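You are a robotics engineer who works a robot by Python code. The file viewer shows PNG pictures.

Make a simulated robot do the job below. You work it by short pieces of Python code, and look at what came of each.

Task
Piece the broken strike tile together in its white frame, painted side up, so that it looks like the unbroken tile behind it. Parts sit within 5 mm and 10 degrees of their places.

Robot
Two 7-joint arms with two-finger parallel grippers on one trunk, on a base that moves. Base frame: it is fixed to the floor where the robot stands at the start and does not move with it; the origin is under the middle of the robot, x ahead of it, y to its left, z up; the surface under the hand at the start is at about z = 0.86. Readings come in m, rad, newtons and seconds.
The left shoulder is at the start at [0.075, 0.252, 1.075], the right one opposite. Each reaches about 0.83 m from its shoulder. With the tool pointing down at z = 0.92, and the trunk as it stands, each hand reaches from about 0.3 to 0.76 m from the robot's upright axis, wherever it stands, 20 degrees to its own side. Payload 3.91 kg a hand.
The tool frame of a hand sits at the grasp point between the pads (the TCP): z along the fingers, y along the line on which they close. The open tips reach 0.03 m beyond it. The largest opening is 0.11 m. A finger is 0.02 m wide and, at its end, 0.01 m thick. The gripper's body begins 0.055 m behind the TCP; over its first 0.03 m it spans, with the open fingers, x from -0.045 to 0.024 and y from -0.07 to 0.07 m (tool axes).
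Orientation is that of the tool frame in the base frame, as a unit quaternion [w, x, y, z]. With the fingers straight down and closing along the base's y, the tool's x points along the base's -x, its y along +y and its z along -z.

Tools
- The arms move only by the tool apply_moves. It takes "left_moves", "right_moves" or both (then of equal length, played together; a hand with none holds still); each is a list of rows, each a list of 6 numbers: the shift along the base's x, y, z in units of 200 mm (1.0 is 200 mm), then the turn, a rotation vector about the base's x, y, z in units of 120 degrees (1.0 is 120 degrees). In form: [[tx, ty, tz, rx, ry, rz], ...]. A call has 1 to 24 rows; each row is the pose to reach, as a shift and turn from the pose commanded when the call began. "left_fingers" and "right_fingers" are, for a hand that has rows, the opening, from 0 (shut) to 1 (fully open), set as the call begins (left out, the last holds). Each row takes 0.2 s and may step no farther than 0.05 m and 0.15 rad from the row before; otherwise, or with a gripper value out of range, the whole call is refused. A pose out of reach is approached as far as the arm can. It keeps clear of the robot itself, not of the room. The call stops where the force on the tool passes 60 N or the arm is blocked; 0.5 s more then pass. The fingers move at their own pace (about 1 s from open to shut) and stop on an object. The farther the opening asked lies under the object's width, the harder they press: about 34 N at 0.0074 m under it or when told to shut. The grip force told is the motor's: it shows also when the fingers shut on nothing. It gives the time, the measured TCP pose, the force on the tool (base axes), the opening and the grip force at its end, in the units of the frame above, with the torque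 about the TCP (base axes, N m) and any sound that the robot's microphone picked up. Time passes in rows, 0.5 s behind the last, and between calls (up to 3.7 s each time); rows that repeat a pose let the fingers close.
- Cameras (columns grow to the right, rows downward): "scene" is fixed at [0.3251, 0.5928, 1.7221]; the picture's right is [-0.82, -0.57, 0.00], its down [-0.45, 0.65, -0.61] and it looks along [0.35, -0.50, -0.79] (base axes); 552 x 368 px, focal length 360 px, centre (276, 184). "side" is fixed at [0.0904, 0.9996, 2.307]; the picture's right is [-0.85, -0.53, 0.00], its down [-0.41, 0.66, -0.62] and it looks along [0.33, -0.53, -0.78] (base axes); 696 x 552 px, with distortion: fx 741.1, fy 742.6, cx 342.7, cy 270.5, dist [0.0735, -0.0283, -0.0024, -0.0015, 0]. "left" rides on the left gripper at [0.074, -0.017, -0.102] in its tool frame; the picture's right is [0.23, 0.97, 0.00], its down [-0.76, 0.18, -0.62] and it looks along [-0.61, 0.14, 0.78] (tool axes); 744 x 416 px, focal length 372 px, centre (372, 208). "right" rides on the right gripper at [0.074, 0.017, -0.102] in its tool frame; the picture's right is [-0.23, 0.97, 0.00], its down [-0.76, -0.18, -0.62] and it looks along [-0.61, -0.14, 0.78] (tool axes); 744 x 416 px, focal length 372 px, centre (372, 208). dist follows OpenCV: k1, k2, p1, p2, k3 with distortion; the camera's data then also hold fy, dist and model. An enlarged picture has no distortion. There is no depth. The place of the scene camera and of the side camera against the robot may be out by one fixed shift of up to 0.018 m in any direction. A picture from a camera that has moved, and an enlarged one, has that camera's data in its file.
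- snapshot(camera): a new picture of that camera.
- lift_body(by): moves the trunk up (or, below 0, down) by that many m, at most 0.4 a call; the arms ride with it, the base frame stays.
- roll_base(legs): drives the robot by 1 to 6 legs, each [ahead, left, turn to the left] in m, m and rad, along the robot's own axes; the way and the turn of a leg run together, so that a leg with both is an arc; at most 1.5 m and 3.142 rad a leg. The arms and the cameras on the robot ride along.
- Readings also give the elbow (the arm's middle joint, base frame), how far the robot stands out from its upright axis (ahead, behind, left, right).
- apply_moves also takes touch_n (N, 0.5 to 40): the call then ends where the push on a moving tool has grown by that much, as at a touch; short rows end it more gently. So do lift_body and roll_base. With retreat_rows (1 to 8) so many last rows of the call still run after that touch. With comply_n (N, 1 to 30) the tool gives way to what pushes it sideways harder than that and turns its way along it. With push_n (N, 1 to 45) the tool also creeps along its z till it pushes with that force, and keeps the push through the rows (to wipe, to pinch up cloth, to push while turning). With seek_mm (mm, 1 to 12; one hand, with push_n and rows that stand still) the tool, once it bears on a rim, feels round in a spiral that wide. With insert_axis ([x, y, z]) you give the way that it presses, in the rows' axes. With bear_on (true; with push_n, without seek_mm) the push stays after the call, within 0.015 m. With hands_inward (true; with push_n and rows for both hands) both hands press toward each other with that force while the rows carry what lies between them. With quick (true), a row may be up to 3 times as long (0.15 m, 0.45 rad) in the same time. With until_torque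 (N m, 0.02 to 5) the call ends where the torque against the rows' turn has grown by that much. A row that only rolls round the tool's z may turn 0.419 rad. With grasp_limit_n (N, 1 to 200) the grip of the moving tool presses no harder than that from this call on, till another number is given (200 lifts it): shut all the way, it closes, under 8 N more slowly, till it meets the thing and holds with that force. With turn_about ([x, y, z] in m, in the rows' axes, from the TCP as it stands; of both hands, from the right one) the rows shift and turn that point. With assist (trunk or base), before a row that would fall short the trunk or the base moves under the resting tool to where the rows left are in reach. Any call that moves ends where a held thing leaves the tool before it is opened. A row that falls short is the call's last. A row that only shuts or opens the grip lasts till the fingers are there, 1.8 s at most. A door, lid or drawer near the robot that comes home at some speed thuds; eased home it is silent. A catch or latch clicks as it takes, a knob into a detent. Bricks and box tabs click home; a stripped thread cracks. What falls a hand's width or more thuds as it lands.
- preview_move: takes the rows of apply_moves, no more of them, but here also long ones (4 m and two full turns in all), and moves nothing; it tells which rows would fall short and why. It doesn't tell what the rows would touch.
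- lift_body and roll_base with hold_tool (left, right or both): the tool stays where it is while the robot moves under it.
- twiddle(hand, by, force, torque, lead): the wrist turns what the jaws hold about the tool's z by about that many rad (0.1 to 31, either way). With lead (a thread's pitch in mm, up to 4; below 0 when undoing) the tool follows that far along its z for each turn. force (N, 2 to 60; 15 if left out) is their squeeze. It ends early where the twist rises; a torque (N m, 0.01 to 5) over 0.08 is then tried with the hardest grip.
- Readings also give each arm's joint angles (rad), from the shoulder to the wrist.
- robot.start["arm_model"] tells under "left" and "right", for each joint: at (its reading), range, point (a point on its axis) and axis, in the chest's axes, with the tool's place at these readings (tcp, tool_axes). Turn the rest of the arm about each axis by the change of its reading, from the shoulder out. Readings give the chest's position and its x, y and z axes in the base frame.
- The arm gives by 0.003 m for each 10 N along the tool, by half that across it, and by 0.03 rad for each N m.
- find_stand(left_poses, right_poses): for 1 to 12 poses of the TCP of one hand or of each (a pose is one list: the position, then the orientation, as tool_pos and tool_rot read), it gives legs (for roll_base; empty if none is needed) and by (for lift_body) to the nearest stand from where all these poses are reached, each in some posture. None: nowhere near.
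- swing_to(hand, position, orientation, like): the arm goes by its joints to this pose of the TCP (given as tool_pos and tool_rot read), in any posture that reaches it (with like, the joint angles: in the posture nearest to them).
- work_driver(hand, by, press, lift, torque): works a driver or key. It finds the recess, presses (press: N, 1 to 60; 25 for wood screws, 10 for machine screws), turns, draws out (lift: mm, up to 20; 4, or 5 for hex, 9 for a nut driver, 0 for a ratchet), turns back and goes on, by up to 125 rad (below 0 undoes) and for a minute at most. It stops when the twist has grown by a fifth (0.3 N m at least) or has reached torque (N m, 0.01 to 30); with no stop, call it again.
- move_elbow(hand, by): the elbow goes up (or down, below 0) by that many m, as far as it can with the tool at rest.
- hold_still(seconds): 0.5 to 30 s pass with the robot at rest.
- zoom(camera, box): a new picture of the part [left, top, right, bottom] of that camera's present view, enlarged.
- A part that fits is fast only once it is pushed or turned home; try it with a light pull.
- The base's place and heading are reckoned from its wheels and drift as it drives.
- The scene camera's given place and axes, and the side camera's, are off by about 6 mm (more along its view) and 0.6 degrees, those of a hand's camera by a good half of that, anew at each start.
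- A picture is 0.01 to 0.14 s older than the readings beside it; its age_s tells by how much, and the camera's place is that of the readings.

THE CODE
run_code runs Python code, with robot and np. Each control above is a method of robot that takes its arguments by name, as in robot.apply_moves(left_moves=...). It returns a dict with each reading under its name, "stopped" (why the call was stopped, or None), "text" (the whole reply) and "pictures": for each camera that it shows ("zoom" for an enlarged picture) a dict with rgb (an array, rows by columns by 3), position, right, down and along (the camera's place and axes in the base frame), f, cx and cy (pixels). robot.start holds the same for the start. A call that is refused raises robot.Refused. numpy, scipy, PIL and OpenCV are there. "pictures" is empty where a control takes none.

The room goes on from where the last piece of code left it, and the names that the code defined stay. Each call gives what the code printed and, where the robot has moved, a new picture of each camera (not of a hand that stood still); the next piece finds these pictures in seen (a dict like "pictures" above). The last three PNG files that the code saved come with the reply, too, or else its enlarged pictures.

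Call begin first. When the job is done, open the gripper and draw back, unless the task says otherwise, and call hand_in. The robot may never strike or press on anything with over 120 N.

Request:
begin()

```text
The code runs in /workdir/runs/start0.
t: 0.0
left_tool_pos: [0.3265, 0.1636, 1.1729]
left_tool_rot: [-0.001, 0.0, 1.0, -0.002]
left_ft_force: [-0.3, -0.2, 0.6]
left_moment: [0.01, 0.01, -0.01]
left_gripper_width: 0.1101
left_gripper_force: 0.1
left_joint angles: [2.649, 0.677, -1.182, 2.018, 2.313, -1.97, 1.583]
left_elbow: [0.309, 0.4388, 1.2218]
right_tool_pos: [0.4172, -0.1125, 1.1719]
right_tool_rot: [-0.001, 0.0, 1.0, 0.001]
right_ft_force: [-1.0, -0.2, 0.5]
right_moment: [0.02, -0.01, -0.01]
right_gripper_width: 0.1098
right_gripper_force: 0.0
right_joint angles: [2.571, 0.469, -1.239, 1.7, -1.056, 2.011, -1.724]
right_elbow: [0.3492, -0.3793, 1.2166]
trunk travel left (down, up): [-0.338, 0.176]
robot x, y, heading: [0.0015, 0.0021, -0.002]
stands out: [0.464, 0.309, 0.512, 0.45]
chest position: [0.0579, -0.0007, 1.085]
chest axes: [[0.8529, 0.0, -0.5221], [0.0, 1.0, 0.0], [0.5221, 0.0, 0.8529]]
at 0 s; pictures: scene, right, left, side
```

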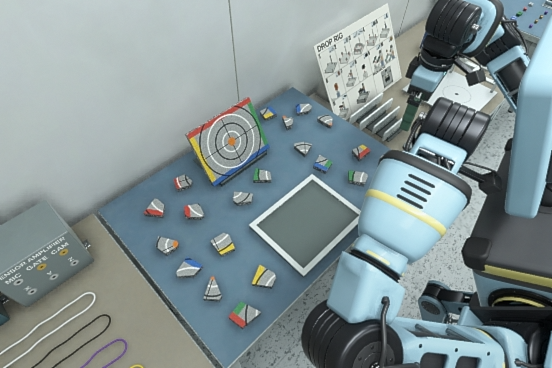

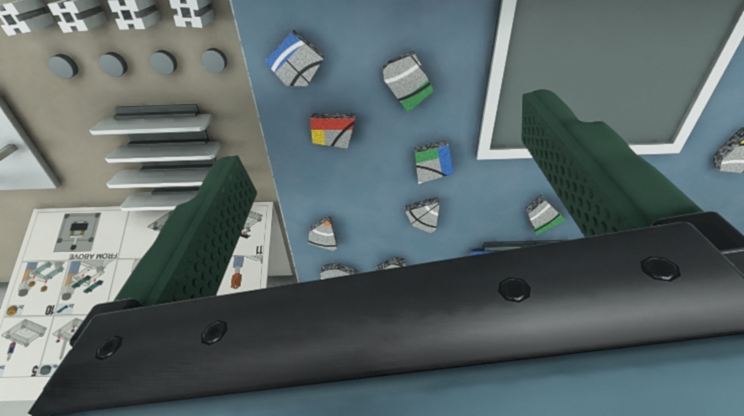

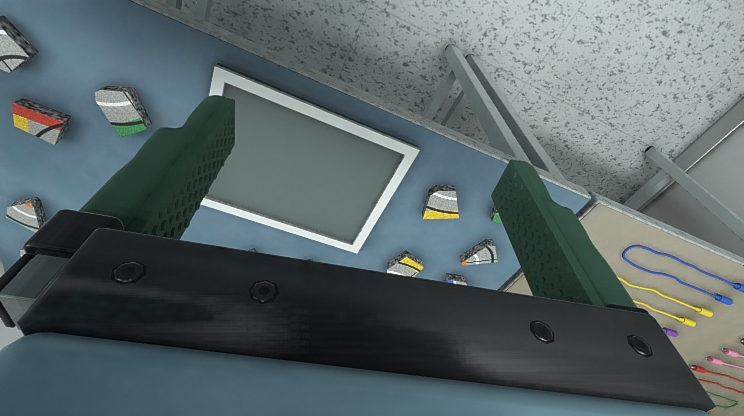

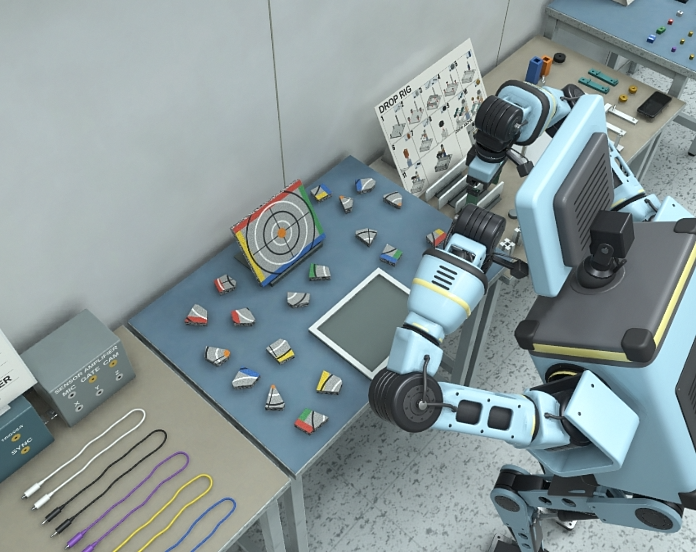

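```python
import os, time
print(os.getcwd())
print(robot.start.keys())
for k,v in robot.start['pictures'].items():
    print(k, {a:(b if a!='rgb' else b.shape) for a,b in v.items()})
print(robot.start['arm_model'])
from PIL import Image
r=robot.zoom(camera='scene', box=[170,85,290,195])
print(r['text'])
print({a:(b if a!='rgb' else b.shape) for a,b in r['pictures']['zoom'].items()})
r=robot.zoom(camera='side', box=[160,240,400,450])
r=robot.zoom(camera='side', box=[270,150,470,320])
```

```text
/workdir/runs/start0
dict_keys(['stopped', 'text', 't', 'left_tool_pos', 'left_tool_rot', 'left_ft_force', 'left_moment', 'left_gripper_width', 'left_gripper_force', 'left_joint angles', 'left_elbow', 'right_tool_pos', 'right_tool_rot', 'right_ft_force', 'right_moment', 'right_gripper_width', 'right_gripper_force', 'right_joint angles', 'right_elbow', 'trunk travel left (down, up)', 'robot x, y, heading', 'stands out', 'chest position', 'chest axes', 'pictures', 'arm_model'])
scene {'position': array([0.3251, 0.5928, 1.7221]), 'right': array([-0.8204, -0.5718,  0.    ]), 'down': array([-0.4541,  0.6516, -0.6076]), 'along': array([ 0.3474, -0.4985, -0.7942]), 'f': 360.1, 'cx': 276.0, 'cy': 184.0, 'age_s': 0.104, 'rgb': (368, 552, 3)}
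right {'position': array([ 0.3422, -0.0958,  1.2736]), 'right': array([2.271e-01, 9.739e-01, 6.000e-04]), 'down': array([ 0.7614, -0.1779,  0.6234]), 'along': array([ 0.6073, -0.1411, -0.7819]), 'f': 371.9, 'cx': 372.0, 'cy': 208.0, 'age_s': 0.124, 'rgb': (416, 744, 3)}
left {'position': array([0.2525, 0.1458, 1.2738]), 'right': array([-0.2282,  0.9736, -0.0012]), 'down': array([0.7619, 0.1794, 0.6223]), 'along': array([ 0.6061,  0.1411, -0.7828]), 'f': 371.9, 'cx': 372.0, 'cy': 208.0, 'age_s': 0.115, 'rgb': (416, 744, 3)}
side {'position': array([0.0904, 0.9996, 2.307 ]), 'right': array([-0.8506, -0.5258,  0.    ]), 'down': array([-0.4107,  0.6645, -0.6242]), 'along': array([ 0.3282, -0.531 , -0.7812]), 'f': 741.1, 'cx': 342.7, 'cy': 270.5, 'fy': 742.6, 'dist': array([ 0.0735, -0.0283, -0.0024, -0.0015,  0.    ]), 'model': 'radial', 'age_s': 0.109, 'rgb': (552, 696, 3)}
{'left': {'at': [2.64871, 0.67771, -1.18229, 2.01673, 2.31221, -1.97013, 1.58319], 'range': [[-1.15192, 2.96706], [-0.40143, 2.56563], [-2.56563, 2.56563], [0.03491, 2.51327], [-2.86234, 2.86234], [-2.00713, 2.00713], [-3.00197, 3.00197]], 'point': [[0.02, 0.182, 0.0], [0.02, 0.252, 0.0], [0.0568, 0.3146, 0.0685], [0.1409, 0.4391, 0.2491], [0.1292, 0.3562, 0.3088], [0.0848, 0.1638, 0.3771], [0.1135, 0.1638, 0.3302]], 'axis': [[0.0, -1.0, 0.0], [-0.881, 0.0, 0.4731], [-0.3685, -0.6271, -0.6863], [0.9277, -0.2951, -0.2285], [0.2124, 0.9209, -0.327], [-0.8529, 0.0114, -0.522], [-0.522, 0.0011, 0.8529]], 'slides': [False, False, False, False, False, False, False], 'tcp': [0.184, 0.1636, 0.215], 'tool_axes': [[-0.8529, -0.0009, -0.522], [-0.0002, 1.0, -0.0014], [0.522, -0.0011, -0.8529]]}, 'right': {'at': [2.57035, 0.47019, -1.23901, 1.70047, -1.0554, 2.00992, -1.72421], 'range': [[-1.15192, 2.96706], [-0.40143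, 2.56563], [-2.56563, 2.56563], [0.03491, 2.51327], [-2.86234, 2.86234], [-2.00713, 2.00713], [-3.00197, 3.00197]], 'point': [[0.02, -0.182, 0.0], [0.02, -0.252, 0.0], [0.0681, -0.2972, 0.0749], [0.1792, -0.3775, 0.2657], [0.1831, -0.2998, 0.3328], [0.1613, -0.113, 0.4237], [0.1901, -0.1129, 0.3768]], 'axis': [[0.0, -1.0, 0.0], [0.8412, 0.0, -0.5408], [0.4821, -0.4531, 0.7499], [-0.8751, -0.2904, 0.3871], [-0.1043, 0.8944, 0.435], [-0.8425, 0.153, -0.5165], [0.5227, 0.0002, -0.8525]], 'slides': [False, False, False, False, False, False, False], 'tcp': [0.2606, -0.1129, 0.2617], 'tool_axes': [[-0.8525, 0.0001, -0.5227], [0.0, 1.0, 0.0002], [0.5227, 0.0002, -0.8525]]}}
3.35 times; it has an f, cx and cy of its own
{'position': array([0.3251, 0.5928, 1.7221]), 'right': array([-0.8204, -0.5718,  0.    ]), 'down': array([-0.4541,  0.6516, -0.6076]), 'along': array([ 0.3474, -0.4985, -0.7942]), 'f': 1204.6, 'cx': 429.9, 'cy': 331.2, 'age_s': 0.104, 'rgb': (368, 552, 3)}
at 0 s; pictures: 002_zoom.png, 003_zoom.png, 004_zoom.png
```

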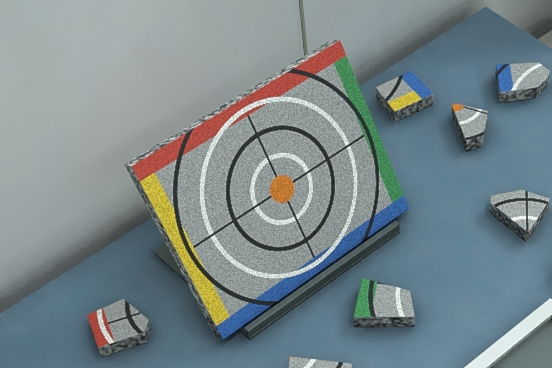

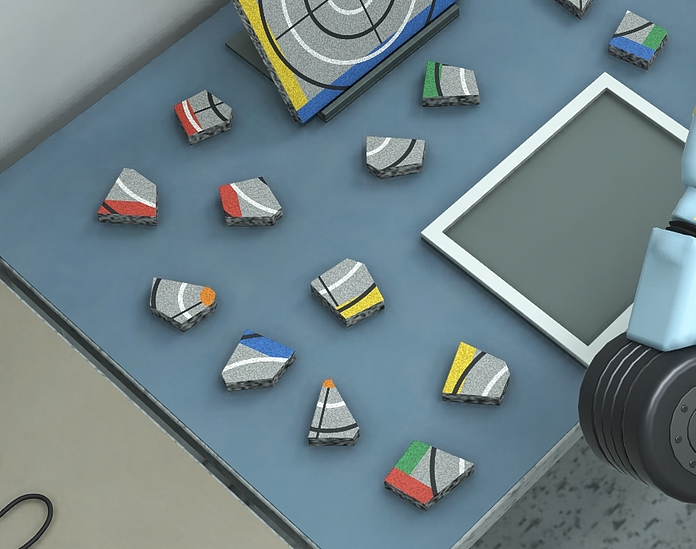

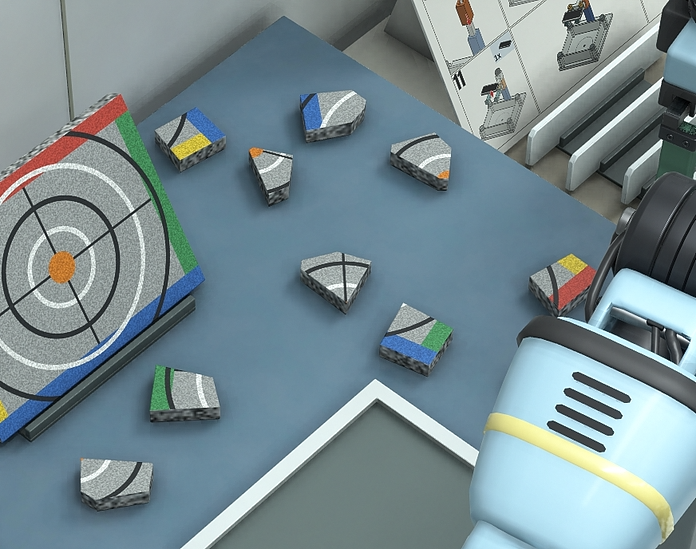

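```python
lib = r'''
import numpy as np, cv2, pickle
from PIL import Image, ImageDraw
from scipy.spatial.transform import Rotation as Rot
def proj(c,P):
    P=np.asarray(P,float); d=P-np.asarray(c['position'])
    x=d@np.asarray(c['right']); y=d@np.asarray(c['down']); z=d@np.asarray(c['along'])
    x=x/z; y=y/z
    if 'dist' in c and c['dist'] is not None:
        k1,k2,p1,p2,k3=c['dist']; r2=x*x+y*y
        s=1+k1*r2+k2*r2*r2+k3*r2**3
        x,y=x*s+2*p1*x*y+p2*(r2+2*x*x), y*s+p1*(r2+2*y*y)+2*p2*x*y
    return np.stack([c['f']*x+c['cx'], c.get('fy',c['f'])*y+c['cy']],-1)
def ray(c,uv):
    uv=np.asarray(uv,float)
    x=(uv[...,0]-c['cx'])/c['f']; y=(uv[...,1]-c['cy'])/c.get('fy',c['f'])
    if 'dist' in c and c['dist'] is not None:
        k1,k2,p1,p2,k3=c['dist']; x0,y0=x,y
        for i in range(8):
            r2=x*x+y*y; s=1+k1*r2+k2*r2*r2+k3*r2**3
            x=(x0-2*p1*x*y-p2*(r2+2*x*x))/s; y=(y0-p1*(r2+2*y*y)-2*p2*x*y)/s
    return x[...,None]*np.asarray(c['right'])+y[...,None]*np.asarray(c['down'])+np.asarray(c['along'])
def back(c,uv,z):
    d=ray(c,uv); p=np.asarray(c['position'])
    return p+d*((z-p[2])/d[...,2])[...,None]
def ortho(c,x0,x1,y0,y1,z,res):
    # picture: up = +x, left = +y
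    H=int(round((x1-x0)/res)); W=int(round((y1-y0)/res))
    X=x1-(np.arange(H)+.5)*res; Y=y1-(np.arange(W)+.5)*res
    P=np.stack([X[:,None]+0*Y[None,:],Y[None,:]+0*X[:,None],np.full((H,W),z)],-1)
    uv=proj(c,P).astype(np.float32)
    return cv2.remap(np.ascontiguousarray(c['rgb']),uv[...,0]-0.5,uv[...,1]-0.5,cv2.INTER_LINEAR)
def save(a,name):
    Image.fromarray(np.asarray(a).astype(np.uint8)).save(name)
def q2R(q):
    return Rot.from_quat([q[1],q[2],q[3],q[0]])
def R2q(R):
    x,y,z,w=R.as_quat(); return [float(w),float(x),float(y),float(z)]
'''
open('lib.py','w').write(lib); exec(lib)
S=robot.start['pictures']
zs=robot.zoom(camera='side', box=[110,130,510,490])['pictures']['zoom']
o=ortho(zs,0.25,0.85,-0.35,0.65,0.87,0.001)
for x in np.arange(0.3,0.85,0.1):
    r_=int((0.85-x)/0.001); cv2.line(o,(0,r_),(1000,r_),(255,255,0),1); cv2.putText(o,'%.1f'%x,(2,r_-2),0,0.4,(255,0,0))
for y in np.arange(-0.3,0.65,0.1):
    c_=int((0.65-y)/0.001); cv2.line(o,(c_,0),(c_,600),(255,255,0),1); cv2.putText(o,'%.1f'%y,(c_+2,12),0,0.4,(255,0,0))
save(o,'o.png')
```

```text
at 0 s; pictures: o.png
```

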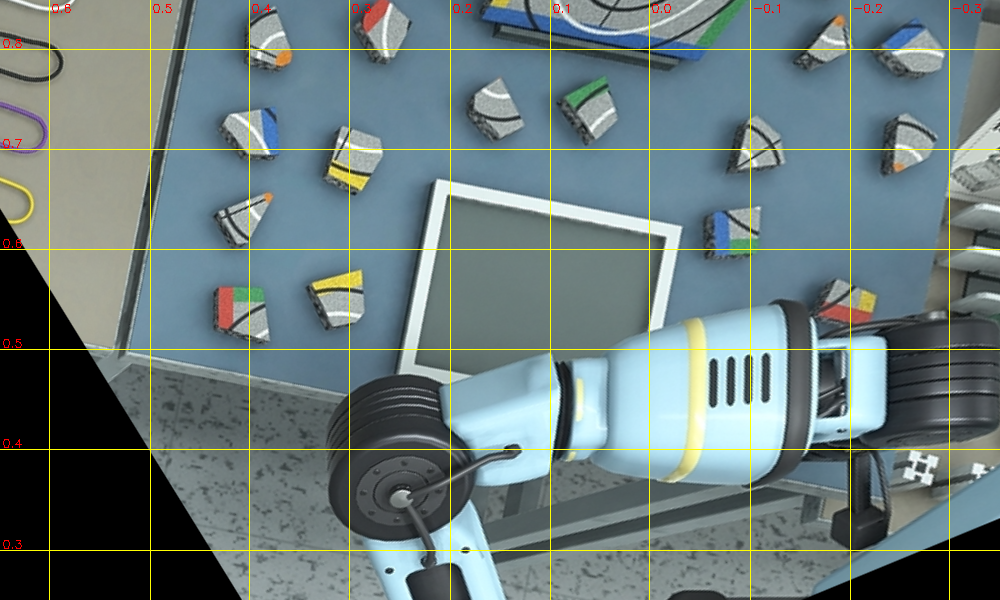

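```python
def grid(o,x0,x1,y0,y1,res,step=0.1):
    o=o.copy()
    for x in np.arange(np.ceil(x0/step)*step,x1,step):
        r_=int((x1-x)/res); cv2.line(o,(0,r_),(o.shape[1],r_),(255,255,0),1); cv2.putText(o,'%.2f'%x,(2,r_-2),0,0.4,(255,0,0))
    for y in np.arange(np.ceil(y0/step)*step,y1,step):
        c_=int((y1-y)/res); cv2.line(o,(c_,0),(c_,o.shape[0]),(255,255,0),1); cv2.putText(o,'%.2f'%y,(c_+2,12),0,0.4,(255,0,0))
    return o
save(grid(ortho(zs,0.3,1.1,-0.4,0.65,0.87,0.001),0.3,1.1,-0.4,0.65,0.001),'o.png')
r=robot.zoom(camera='side', box=[250,330,696,552])
save(r['pictures']['zoom']['rgb'],'z.png')
dn=[0,0,1,0]
for p in [[0.55,0.1,0.88],[0.7,0.4,0.88],[0.82,0.38,0.88],[0.92,0.35,0.88]]:
    print(p, robot.find_stand(left_poses=[p+dn])['text'])
for p in [[0.55,0.1,0.88],[0.55,0.2,0.88],[0.8,-0.27,0.88],[0.88,-0.13,0.88]]:
    print(p, robot.find_stand(right_poses=[p+dn])['text'])
```

```text
[0.55, 0.1, 0.88] legs: []
by: 0.0
[0.7, 0.4, 0.88] legs: [[0.15, 0.0, 0.0]]
by: 0.0
[0.82, 0.38, 0.88] legs: [[0.225, 0.075, 0.0]]
by: -0.1
[0.92, 0.35, 0.88] legs: [[0.3, 0.15, 0.0], [0.0, 0.0, -0.262]]
by: 0.0
[0.55, 0.1, 0.88] legs: [[0.075, 0.075, 0.0]]
by: 0.0
[0.55, 0.2, 0.88] legs: [[0.15, 0.075, 0.0]]
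by: 0.0
[0.8, -0.27, 0.88] legs: [[0.225, 0.075, 0.0]]
by: 0.0
[0.88, -0.13, 0.88] legs: [[0.3, 0.15, 0.0]]
by: 0.0
at 0 s; pictures: scene, side, o.png, z.png
```

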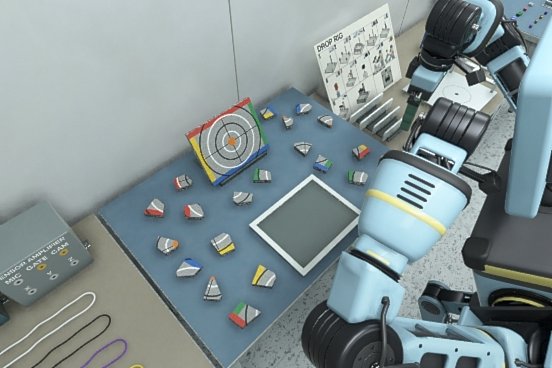

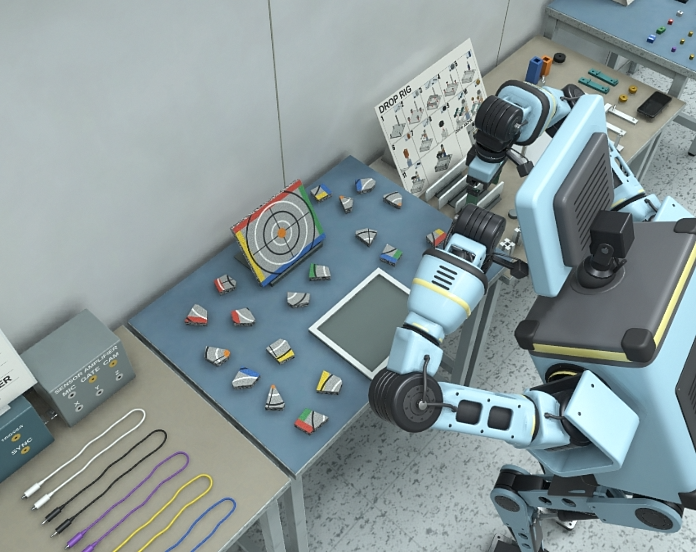

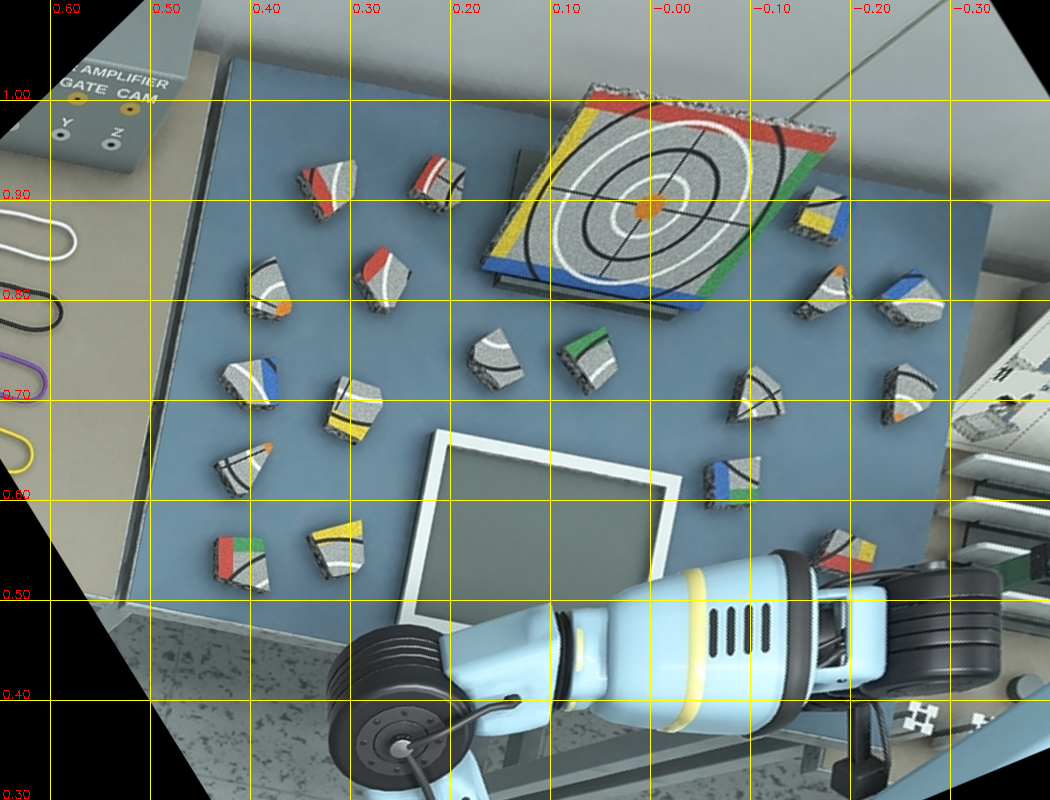

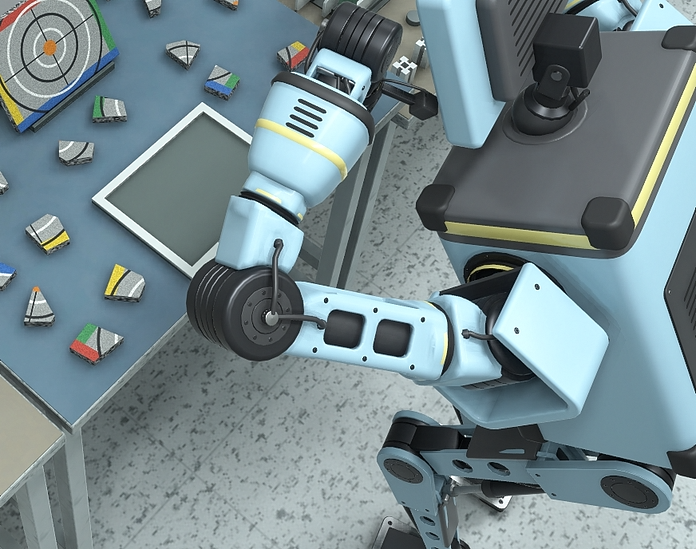

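```python
r=robot.zoom(camera='scene', box=[300,200,552,368]); save(r['pictures']['zoom']['rgb'],'a.png')
r=robot.zoom(camera='side', box=[400,380,696,552]); save(r['pictures']['zoom']['rgb'],'b.png')
r=robot.zoom(camera='left', box=[100,0,744,300]); save(r['pictures']['zoom']['rgb'],'c.png')
```

```text
at 0 s; pictures: a.png, b.png, c.png
```

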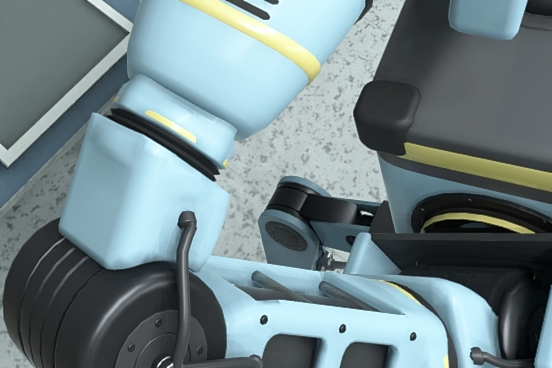

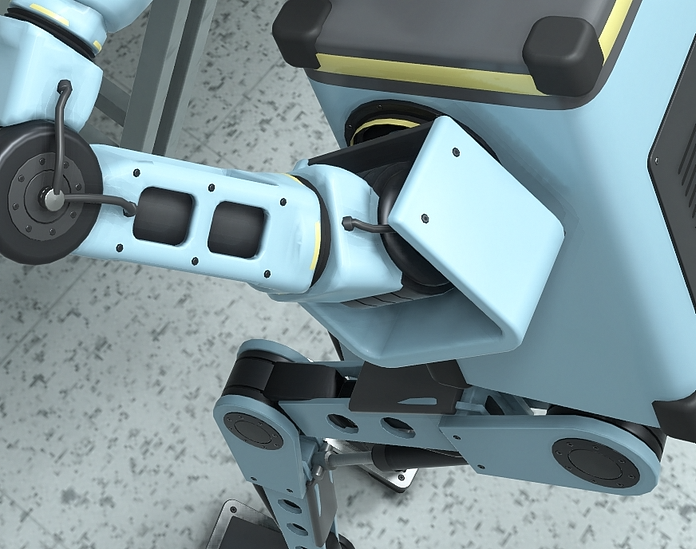

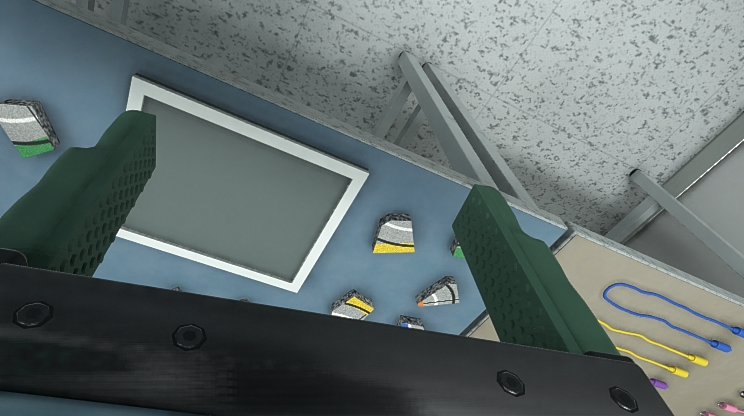

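```python
za=robot.zoom(camera='scene', box=[300,200,552,368])['pictures']['zoom']
zb=robot.zoom(camera='side', box=[400,380,696,552])['pictures']['zoom']
def tri(obs):
    A=np.zeros((3,3)); b=np.zeros(3)
    for c,uv in obs:
        d=ray(c,np.array(uv,float)); d/=np.linalg.norm(d); M=np.eye(3)-np.outer(d,d); A+=M; b+=M@np.asarray(c['position'])
    P=np.linalg.solve(A,b)
    return P,[np.round(proj(c,P)-uv,1) for c,uv in obs]
print('knee',tri([(za,(286,236)),(zb,(254,428))]))
print('chest corner',tri([(za,(380,105)),(zb,(300,20))]))
print('foot toe',back(zb,np.array([232,503.]),0.03),back(zb,np.array([400,490.]),0.03))
print('table corners', back(S['side'],np.array([[296,474.],[125,324],[349,155]]),0.86))
print('table corners', back(S['scene'],np.array([[96,213.],[293,87]]),0.86))
save(np.zeros((10,10,3)),'a.png')
```

```text
knee (array([0.14405393, 0.19554533, 0.75470387]), [array([-10.6,  87.9]), array([  12.3, -108. ])])
chest corner (array([0.20967845, 0.15477439, 1.15370709]), [array([-0.3,  0.7]), array([ 0.3, -0.9])])
foot toe [0.1048827  0.07574923 0.03      ] [-0.07278423 -0.05379631  0.03      ]
table corners [[ 0.49995129  0.51808663  0.86      ]
 [ 1.04822758  0.42151187  0.86      ]
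 [ 0.90366705 -0.35045084  0.86      ]]
table corners [[ 1.0622345   0.4289919   0.86      ]
 [ 0.91437603 -0.36567051  0.86      ]]
at 0 s; pictures: a.png
```

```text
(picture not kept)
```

```python
lib2=r'''
def fk_chest(m,q):
    # returns tcp, R, joint points, joint axes in chest axes
    R=np.eye(3); t=np.zeros(3); pts=[]; axs=[]
    for i in range(7):
        a=np.array(m['axis'][i]); a=a/np.linalg.norm(a); p=np.array(m['point'][i])
        pts.append(R@p+t); axs.append(R@a)
        Ri=Rot.from_rotvec(a*(q[i]-m['at'][i])).as_matrix()
        t=R@(p-Ri@p)+t; R=R@Ri
    return R@np.array(m['tcp'])+t, R@np.array(m['tool_axes']).T, np.array(pts), np.array(axs)
def ik_chest(m,p,Rt,q0,iters=60,margin=0.05):
    q=np.array(q0,float); lo=np.array(m['range'])[:,0]+margin; hi=np.array(m['range'])[:,1]-margin
    for it in range(iters):
        t,R,pts,axs=fk_chest(m,q)
        e=np.r_[p-t,0.3*Rot.from_matrix(Rt@R.T).as_rotvec()]
        if np.linalg.norm(e)<2e-4: return q,0.
        J=np.r_[np.cross(axs,t-pts).T,0.3*axs.T]
        for k in range(3):
            dq=J.T@np.linalg.solve(J@J.T+4e-4*np.eye(6),e)
            bad=((q<=lo)&(dq<0))|((q>=hi)&(dq>0))
            if not bad.any(): break
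            J[:,bad]=0
        dq*=min(1,0.4/max(1e-9,np.abs(dq).max()))
        q=np.clip(q+dq,lo,hi)
    return q,np.linalg.norm(e)
def Rdown(yaw,tilt=0.):
    # fingers down; yaw 0: closing along base y, camera on the robot's side. tilt>0 turns the camera's view towards straight down
    return Rot.from_euler('z',yaw)*Rot.from_euler('y',tilt)*Rot.from_quat([0,1,0,0])
'''
open('lib2.py','w').write(lib2); exec(lib2)
AM=robot.start['arm_model']
st=robot.start
C=np.array(st['chest axes']).T; cp=np.array(st['chest position'])
for h in ['left','right']:
    t,R,pts,axs=fk_chest(AM[h],st[h+'_joint angles']); print(C@t+cp, st[h+'_tool_pos'], np.round(pts@C.T+cp,3))
# reach map for left hand
rng=np.random.default_rng(0)
def reach(h,p,yaw):
    m=AM[h]; pc=C.T@(np.array(p)-cp); Rt=C.T@Rdown(yaw).as_matrix()
    best=None
    for k in range(4):
        q0=np.array(m['at'])+ (rng.normal(size=7)*0.4 if k else 0); q0[6]=rng.uniform(-2.5,2.5)
        q,e=ik_chest(m,pc,Rt,q0)
        if e==0: return q
    return None
for h in ['left','right']:
  for x in [0.22,0.26,0.3,0.45,0.68,0.72]:
    print(h,x,[ (lambda q:None if q is None else np.round(q[[5,6]],1).tolist())(reach(h,[x,y,0.90],0)) for y in [0.35,0.2,0.1,0,-0.1,-0.2,-0.35]])
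```

```text
[0.32661781 0.16270597 1.17218343] [0.3265, 0.1636, 1.1729] [[0.075 0.181 1.075]
 [0.075 0.251 1.075]
 [0.142 0.314 1.114]
 [0.308 0.438 1.224]
 [0.329 0.355 1.281]
 [0.327 0.163 1.362]
 [0.327 0.163 1.307]]
[ 0.41674786 -0.11341434  1.172356  ] [0.4172, -0.1125, 1.1719] [[ 0.075 -0.183  1.075]
 [ 0.075 -0.253  1.075]
 [ 0.155 -0.298  1.113]
 [ 0.35  -0.378  1.218]
 [ 0.388 -0.3    1.273]
 [ 0.416 -0.113  1.362]
 [ 0.417 -0.113  1.307]]
left 0.22 [None, None, None, [-0.9, 2.2], [-1.1, 2.2], None, None]
left 0.26 [None, None, None, [-0.8, 1.9], [-1.1, 2.1], None, None]
left 0.3 [None, None, [-1.5, 1.9], [-1.6, 2.0], [-1.0, 1.9], None, None]
left 0.45 [[-1.6, 0.8], [-1.5, 1.2], [-1.3, 1.4], [0.8, -2.1], [0.9, -2.1], None, None]
left 0.68 [[-1.6, 0.3], [-1.7, 0.5], [-1.6, 0.6], None, None, None, None]
left 0.72 [None, None, None, None, None, None, None]
right 0.22 [None, None, [1.8, -0.9], [1.7, -0.8], None, None, None]
right 0.26 [None, None, [1.7, -1.0], [1.7, -1.0], None, None, None]
right 0.3 [None, None, [1.7, -1.1], [1.5, -1.1], [1.5, -1.2], None, None]
right 0.45 [None, None, [1.5, -1.6], [1.6, -1.6], [1.8, -1.7], [1.7, -1.9], [1.7, -2.3]]
right 0.68 [None, None, None, None, [1.6, -2.5], [1.6, -2.6], [1.7, -2.9]]
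right 0.72 [None, None, None, None, None, None, None]
at 0 s; pictures: none, as the robot has not moved
```

```python
def rows_to(cur_p,cur_R,p,R):
    return list((np.array(p)-cur_p)/0.2)+list((R*cur_R.inv()).as_rotvec()/np.radians(120))
for h,ps in [('left',[[0.3,0.1,0.9],[0.34,0.1,0.9],[0.34,-0.1,0.9],[0.5,-0.1,0.9],[0.66,0.27,0.9],[0.7,0.27,0.9],[0.74,0.27,0.9]]),('right',[[0.34,0.1,0.9],[0.5,0.1,0.9],[0.7,-0.22,0.9]])]:
    for p in ps:
        row=rows_to(np.array(st[h+'_tool_pos']),q2R(st[h+'_tool_rot']),p,Rdown(0))
        r=robot.preview_move(**{h+'_moves':[row]})
        print(h,p,r['text'])
```

```text
left [0.3, 0.1, 0.9] left hand would fall short: row 1 (row 1: the arm would meet the robot's body; short by 0.138 m and 0.0 rad; another posture of the arm reaches the last pose; with assist the robot looks for a place from which the rows are in reach)
left [0.34, 0.1, 0.9] every row is in reach
left [0.34, -0.1, 0.9] every row is in reach
left [0.5, -0.1, 0.9] left hand would fall short: row 1 (row 1: the arm would meet the other arm; short by 0.156 m and 0.0 rad; another posture of the arm reaches the last pose; with assist the robot looks for a place from which the rows are in reach)
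left [0.66, 0.27, 0.9] every row is in reach
left [0.7, 0.27, 0.9] every row is in reach
left [0.74, 0.27, 0.9] left hand would fall short: row 1 (row 1: the arm is stretched; short by 0.029 m and 0.0 rad; no clear posture reaches the last pose from here; it does with the base 0.1 m ahead and 0.0 to the left; it does with the tool turned by [0.0, -0.524, 0.0] rad about the base axes; with assist the robot looks for a place from which the rows are in reach)
right [0.34, 0.1, 0.9] right hand would fall short: row 1 (row 1: the arm would meet the other arm; short by 0.064 m and 0.0 rad; another posture of the arm reaches the last pose; with assist the robot looks for a place from which the rows are in reach)
right [0.5, 0.1, 0.9] every row is in reach
right [0.7, -0.22, 0.9] every row is in reach
at 0 s; pictures: scene, side
```

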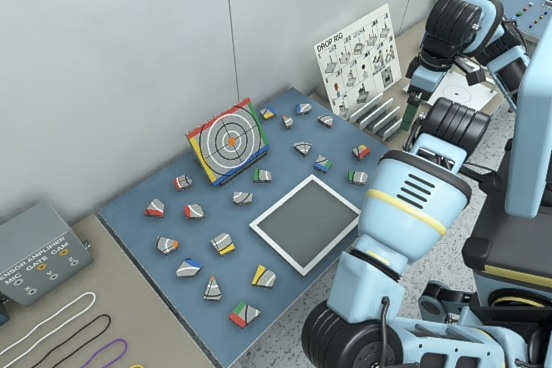

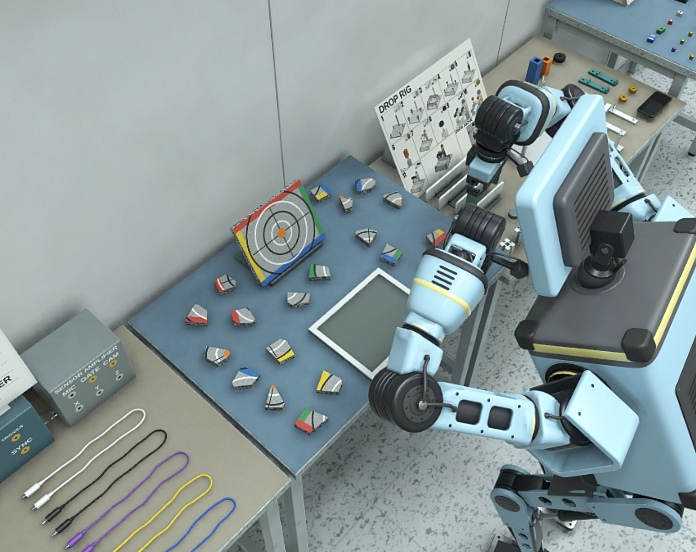

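```python
r=robot.roll_base(legs=[[0.133,0.185,0],[0,0,-0.178]])
print(r['text'])
```

```text
t: 2.8
left_tool_pos: [0.4831, 0.2841, 1.172]
left_tool_rot: [0.0, 0.091, 0.996, 0.0]
left_ft_force: [0.0, 0.0, -0.9]
left_moment: [0.06, 0.01, -0.01]
left_gripper_width: 0.1101
left_gripper_force: 0.0
left_joint angles: [2.649, 0.677, -1.183, 2.016, 2.313, -1.97, 1.583]
left_elbow: [0.5127, 0.5571, 1.2255]
right_tool_pos: [0.5205, -0.0054, 1.1731]
right_tool_rot: [0.001, 0.093, 0.996, 0.0]
right_ft_force: [-0.3, 0.0, -0.8]
right_moment: [0.03, -0.03, 0.01]
right_gripper_width: 0.1098
right_gripper_force: 0.0
right_joint angles: [2.569, 0.471, -1.239, 1.702, -1.056, 2.009, -1.724]
right_elbow: [0.4041, -0.2526, 1.2178]
trunk travel left (down, up): [-0.338, 0.176]
robot x, y, heading: [0.1317, 0.1854, -0.177]
stands out: [0.464, 0.309, 0.511, 0.451]
chest position: [0.1883, 0.1711, 1.0853]
chest axes: [[0.8386, -0.1556, -0.522], [0.183, 0.9831, 0.0009], [0.513, -0.0963, 0.853]]
at 3 s; pictures: scene, right, left, side
```

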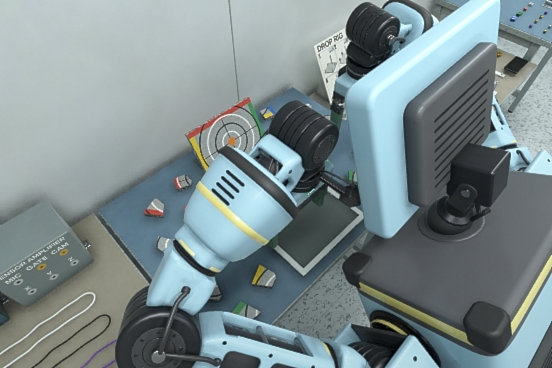

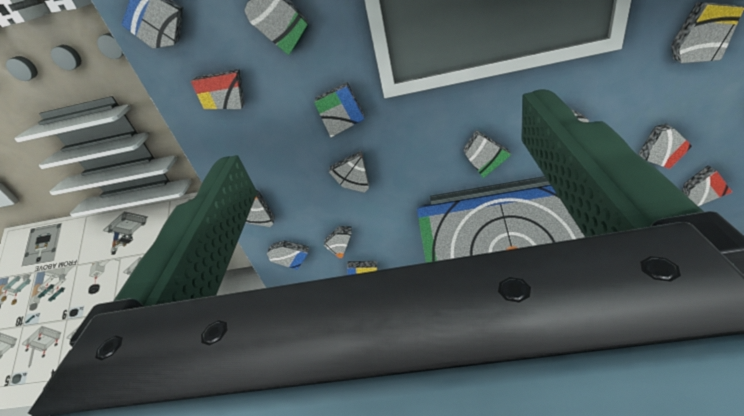

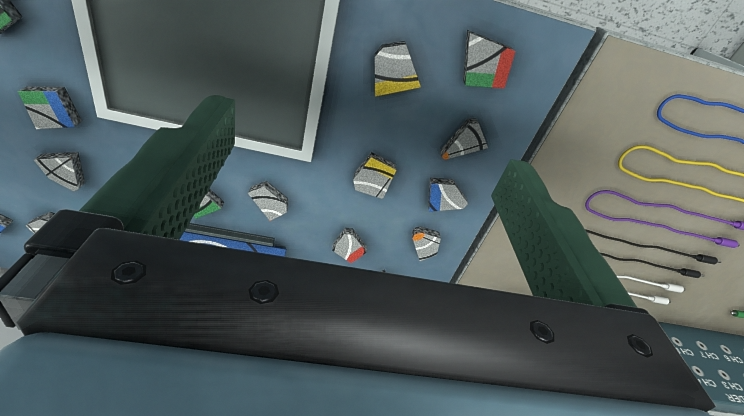

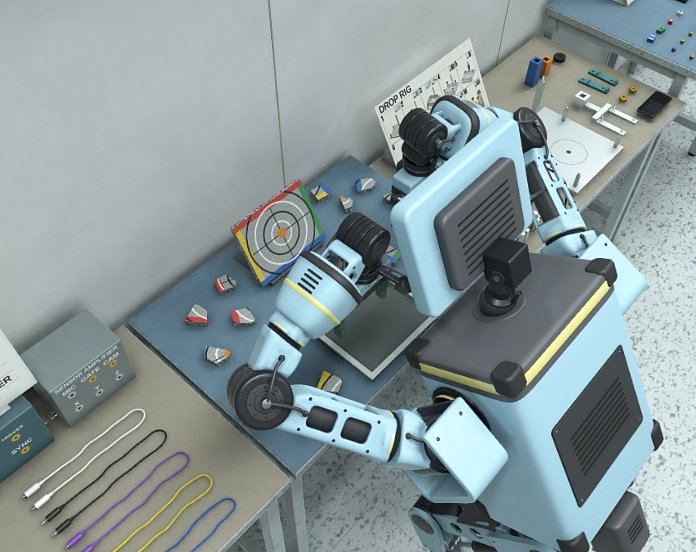

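```python
lib3=r'''
W0=np.array([0.133,0.185,0.]); WR=Rot.from_euler('z',-0.18); WM=WR.as_matrix()
def toW(p): return (np.asarray(p,float)-W0)@WM
def toB(p): return np.asarray(p,float)@WM.T+W0
def camW(c):
    c=dict(c); c['position']=toW(c['position'])
    for k in ['right','down','along']: c[k]=np.asarray(c[k])@WM
    return c
G={}
def upd(r):
    for k,v in r.items():
        if k not in('pictures',): G[k]=v
    return r
def pose(h):
    return toW(G[h+'_tool_pos']), WR.inv()*q2R(G[h+'_tool_rot'])
def yaw_of(R):
    y=R.as_matrix()[:,1]; return np.arctan2(-y[0],y[1])
def status(h):
    p,R=pose(h); z=R.as_matrix()[:,2]
    return '%s p=%s yaw=%.1f z=%s F=%s w=%.4f gf=%.1f q=%s elb=%s stop=%s'%(h,np.round(p,4),np.degrees(yaw_of(R)),np.round(z[:2],3),G[h+'_ft_force'],G[h+'_gripper_width'],G[h+'_gripper_force'],np.round(G[h+'_joint angles'],2),np.round(toW(G[h+'_elbow']),2),G['stopped'])
def mkrow(dp,rv):
    return [float(v) for v in np.r_[WM@np.asarray(dp,float)/0.2, WM@np.asarray(rv,float)/np.radians(120)]]
def rel(h,dp=(0,0,0),rv=(0,0,0),fingers=None,step=0.035,rstep=0.13,nmin=2,hold=0,ease=True,**kw):
    dp=np.asarray(dp,float); rv=np.asarray(rv,float)
    m=max(np.linalg.norm(dp)/step,np.linalg.norm(rv)/rstep)
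    n=max(nmin,int(np.ceil(m))+(2 if ease and m>1 else 0))
    w=np.ones(n)
    if ease and n>=4: w[0]=w[-1]=0.35; w[1]=w[-2]=0.75
    s=np.cumsum(w)/w.sum(); s=np.r_[s,np.ones(hold)]
    s0=0.; r=None
    for i in range(0,len(s),24):
        ss=s[i:i+24]
        a={h+'_moves':[mkrow(dp*(t-s0),rv*(t-s0)) for t in ss]}
        if fingers is not None: a[h+'_fingers']=float(fingers)
        r=upd(robot.apply_moves(**a,**kw)); s0=ss[-1]
        if r['stopped']: print('STOPPED',r['stopped']); break
    return r
def go(h,p,R=None,**kw):
    p0,R0=pose(h)
    rv=np.zeros(3) if R is None else (R*R0.inv()).as_rotvec()
    return rel(h,np.asarray(p)-p0,rv,**kw)
def prev(h,*poses):
    p0,R0=pose(h)
    return robot.preview_move(**{h+'_moves':[mkrow(np.asarray(p)-p0,(R*R0.inv()).as_rotvec()) for p,R in poses]})['text']
def snap(cam):
    r=robot.snapshot(camera=cam); c=camW(r['pictures'][cam]); c['name']=cam
    if cam in('left','right'): c['tcp']=pose(cam)
    return c
def zoom(cam,box):
    c=camW(robot.zoom(camera=cam,box=[float(b) for b in box])['pictures']['zoom']); c['name']=cam
    if cam in('left','right'): c['tcp']=pose(cam)
    return c
'''
open('lib3.py','w').write(lib3); exec(lib3)
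upd(r)
print(status('left')); print(status('right'))
print(prev('right',([0.40,-0.30,1.08],Rdown(0))))
r=go('right',[0.40,-0.30,1.08],Rdown(0)); print(status('right'))
print(prev('left',([0.37,0.03,1.05],Rdown(0,0.25))))
r=go('left',[0.37,0.03,1.05],Rdown(0,0.25)); print(status('left'))
print(r['text'])
```

```text
left p=[0.3267 0.1602 1.172 ] yaw=-0.1 z=[0. 0.] F=[0.0, 0.0, -0.9] w=0.1101 gf=0.0 q=[ 2.65  0.68 -1.18  2.02  2.31 -1.97  1.58] elb=[0.31 0.43 1.23] stop=None
right p=[ 0.4153 -0.1179  1.1731] yaw=-0.4 z=[0.002 0.   ] F=[-0.3, 0.0, -0.8] w=0.1098 gf=0.0 q=[ 2.57  0.47 -1.24  1.7  -1.06  2.01 -1.72] elb=[ 0.35 -0.38  1.22] stop=None
every row is in reach
right p=[ 0.4005 -0.3007  1.078 ] yaw=0.3 z=[0.002 0.004] F=[-1.0, -0.5, 0.0] w=0.1098 gf=0.0 q=[ 2.47  1.08 -1.35  2.05 -1.15  1.94 -2.08] elb=[ 0.24 -0.53  1.15] stop=None
every row is in reach
left p=[0.3691 0.032  1.0493] yaw=0.0 z=[-0.243  0.002] F=[0.5, 0.2, 0.6] w=0.1101 gf=0.1 q=[ 2.4   0.34 -1.4   1.85  2.15 -1.75  1.61] elb=[0.39 0.33 1.17] stop=None
t: 6.9
left_tool_pos: [0.5019, 0.1504, 1.0493]
left_tool_rot: [-0.122, 0.089, 0.989, 0.012]
left_ft_force: [0.5, 0.2, 0.6]
left_moment: [0.0, -0.03, -0.02]
left_gripper_width: 0.1101
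left_gripper_force: 0.1
left_joint angles: [2.396, 0.339, -1.395, 1.847, 2.149, -1.747, 1.609]
left_elbow: [0.574, 0.4444, 1.1712]
right_tool_pos: [0.4743, -0.182, 1.0779]
right_tool_rot: [0.002, 0.087, 0.996, 0.002]
right_ft_force: [0.6, -0.7, 0.3]
right_moment: [0.03, 0.03, 0.01]
right_gripper_width: 0.1098
right_gripper_force: 0.0
right_joint angles: [2.47, 1.075, -1.351, 2.054, -1.154, 1.943, -2.073]
right_elbow: [0.2739, -0.384, 1.1464]
left joints allow a turn about the tool's z of: [4.712, -1.745]
trunk travel left (down, up): [-0.338, 0.176]
robot x, y, heading: [0.1317, 0.1854, -0.177]
stands out: [0.481, 0.309, 0.395, 0.602]
chest position: [0.188, 0.1723, 1.0867]
chest axes: [[0.8392, -0.156, -0.521], [0.1827, 0.9832, 0.0], [0.5123, -0.0952, 0.8535]]
at 7 s; pictures: scene, right, left, side
```

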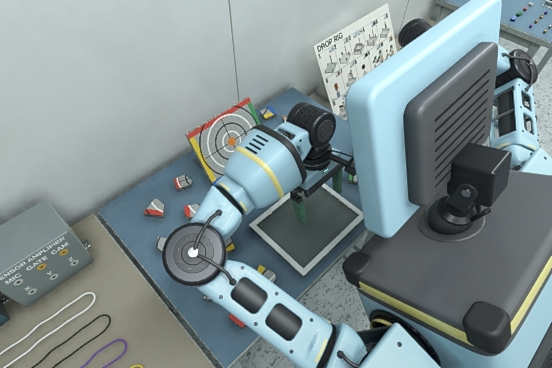

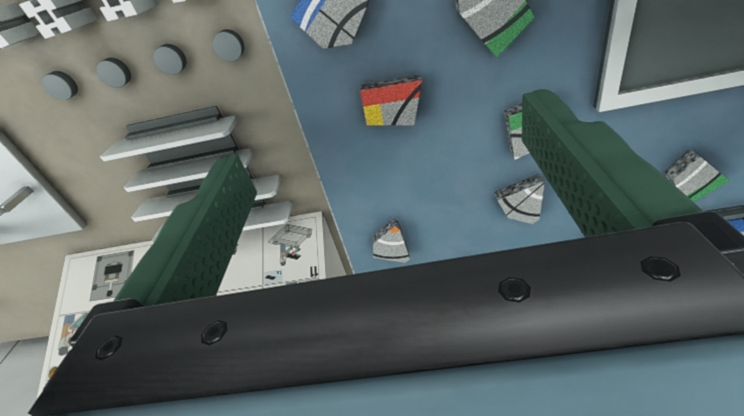

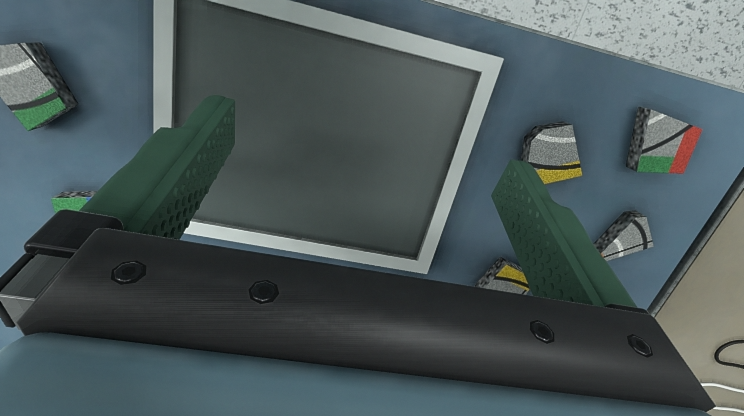

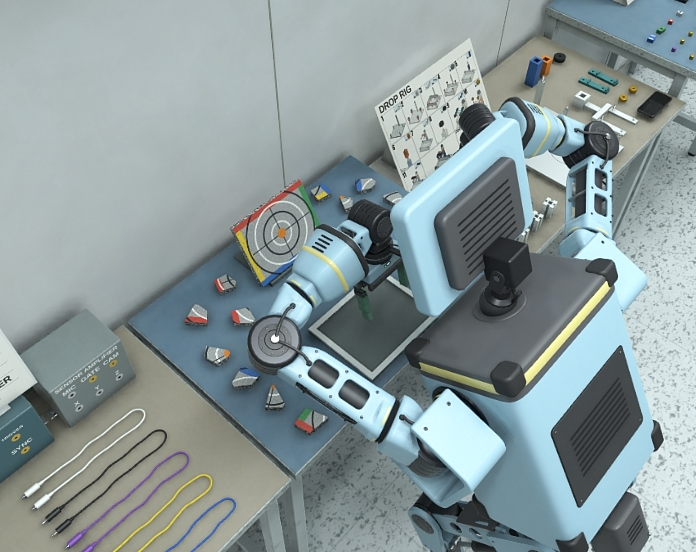

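```python
c=snap('left'); print(c['position'],c['along'],c['tcp'][0])
p,R=c['tcp']; M=R.as_matrix()
print('cam in tool',(c['position']-p)@M, c['right']@M, c['down']@M, c['along']@M)
c2=snap('left'); print(c2['position'],c2['along'])
z1=zoom('left',[420,25,544,95]); save(z1['rgb'],'a.png'); print(z1['f'],z1['cx'],z1['cy'],z1['position'],z1['along'])
z2=zoom('left',[600,100,730,180]); save(z2['rgb'],'b.png')
save(grid(ortho(c,0.28,0.56,-0.2,0.36,0.868,0.0005),0.28,0.56,-0.2,0.36,0.0005,0.05),'c.png')
```

```text
[0.32235858 0.01312375 1.1659    ] [ 0.39894733  0.14242442 -0.9058    ] [0.36913436 0.03200302 1.0493    ]
cam in tool [ 0.07374156 -0.01863204 -0.10175947] [2.26012756e-01 9.74086257e-01 5.46401750e-04] [-0.76160566  0.17705996 -0.6233751 ] [-0.6073583   0.14049479  0.78185321]
[0.32235858 0.01312375 1.1659    ] [ 0.39894733  0.14242442 -0.9058    ]
2210.0 -281.7 1087.5 [0.32235858 0.01312375 1.1659    ] [ 0.39894733  0.14242442 -0.9058    ]
at 7 s; pictures: a.png, b.png, c.png
```

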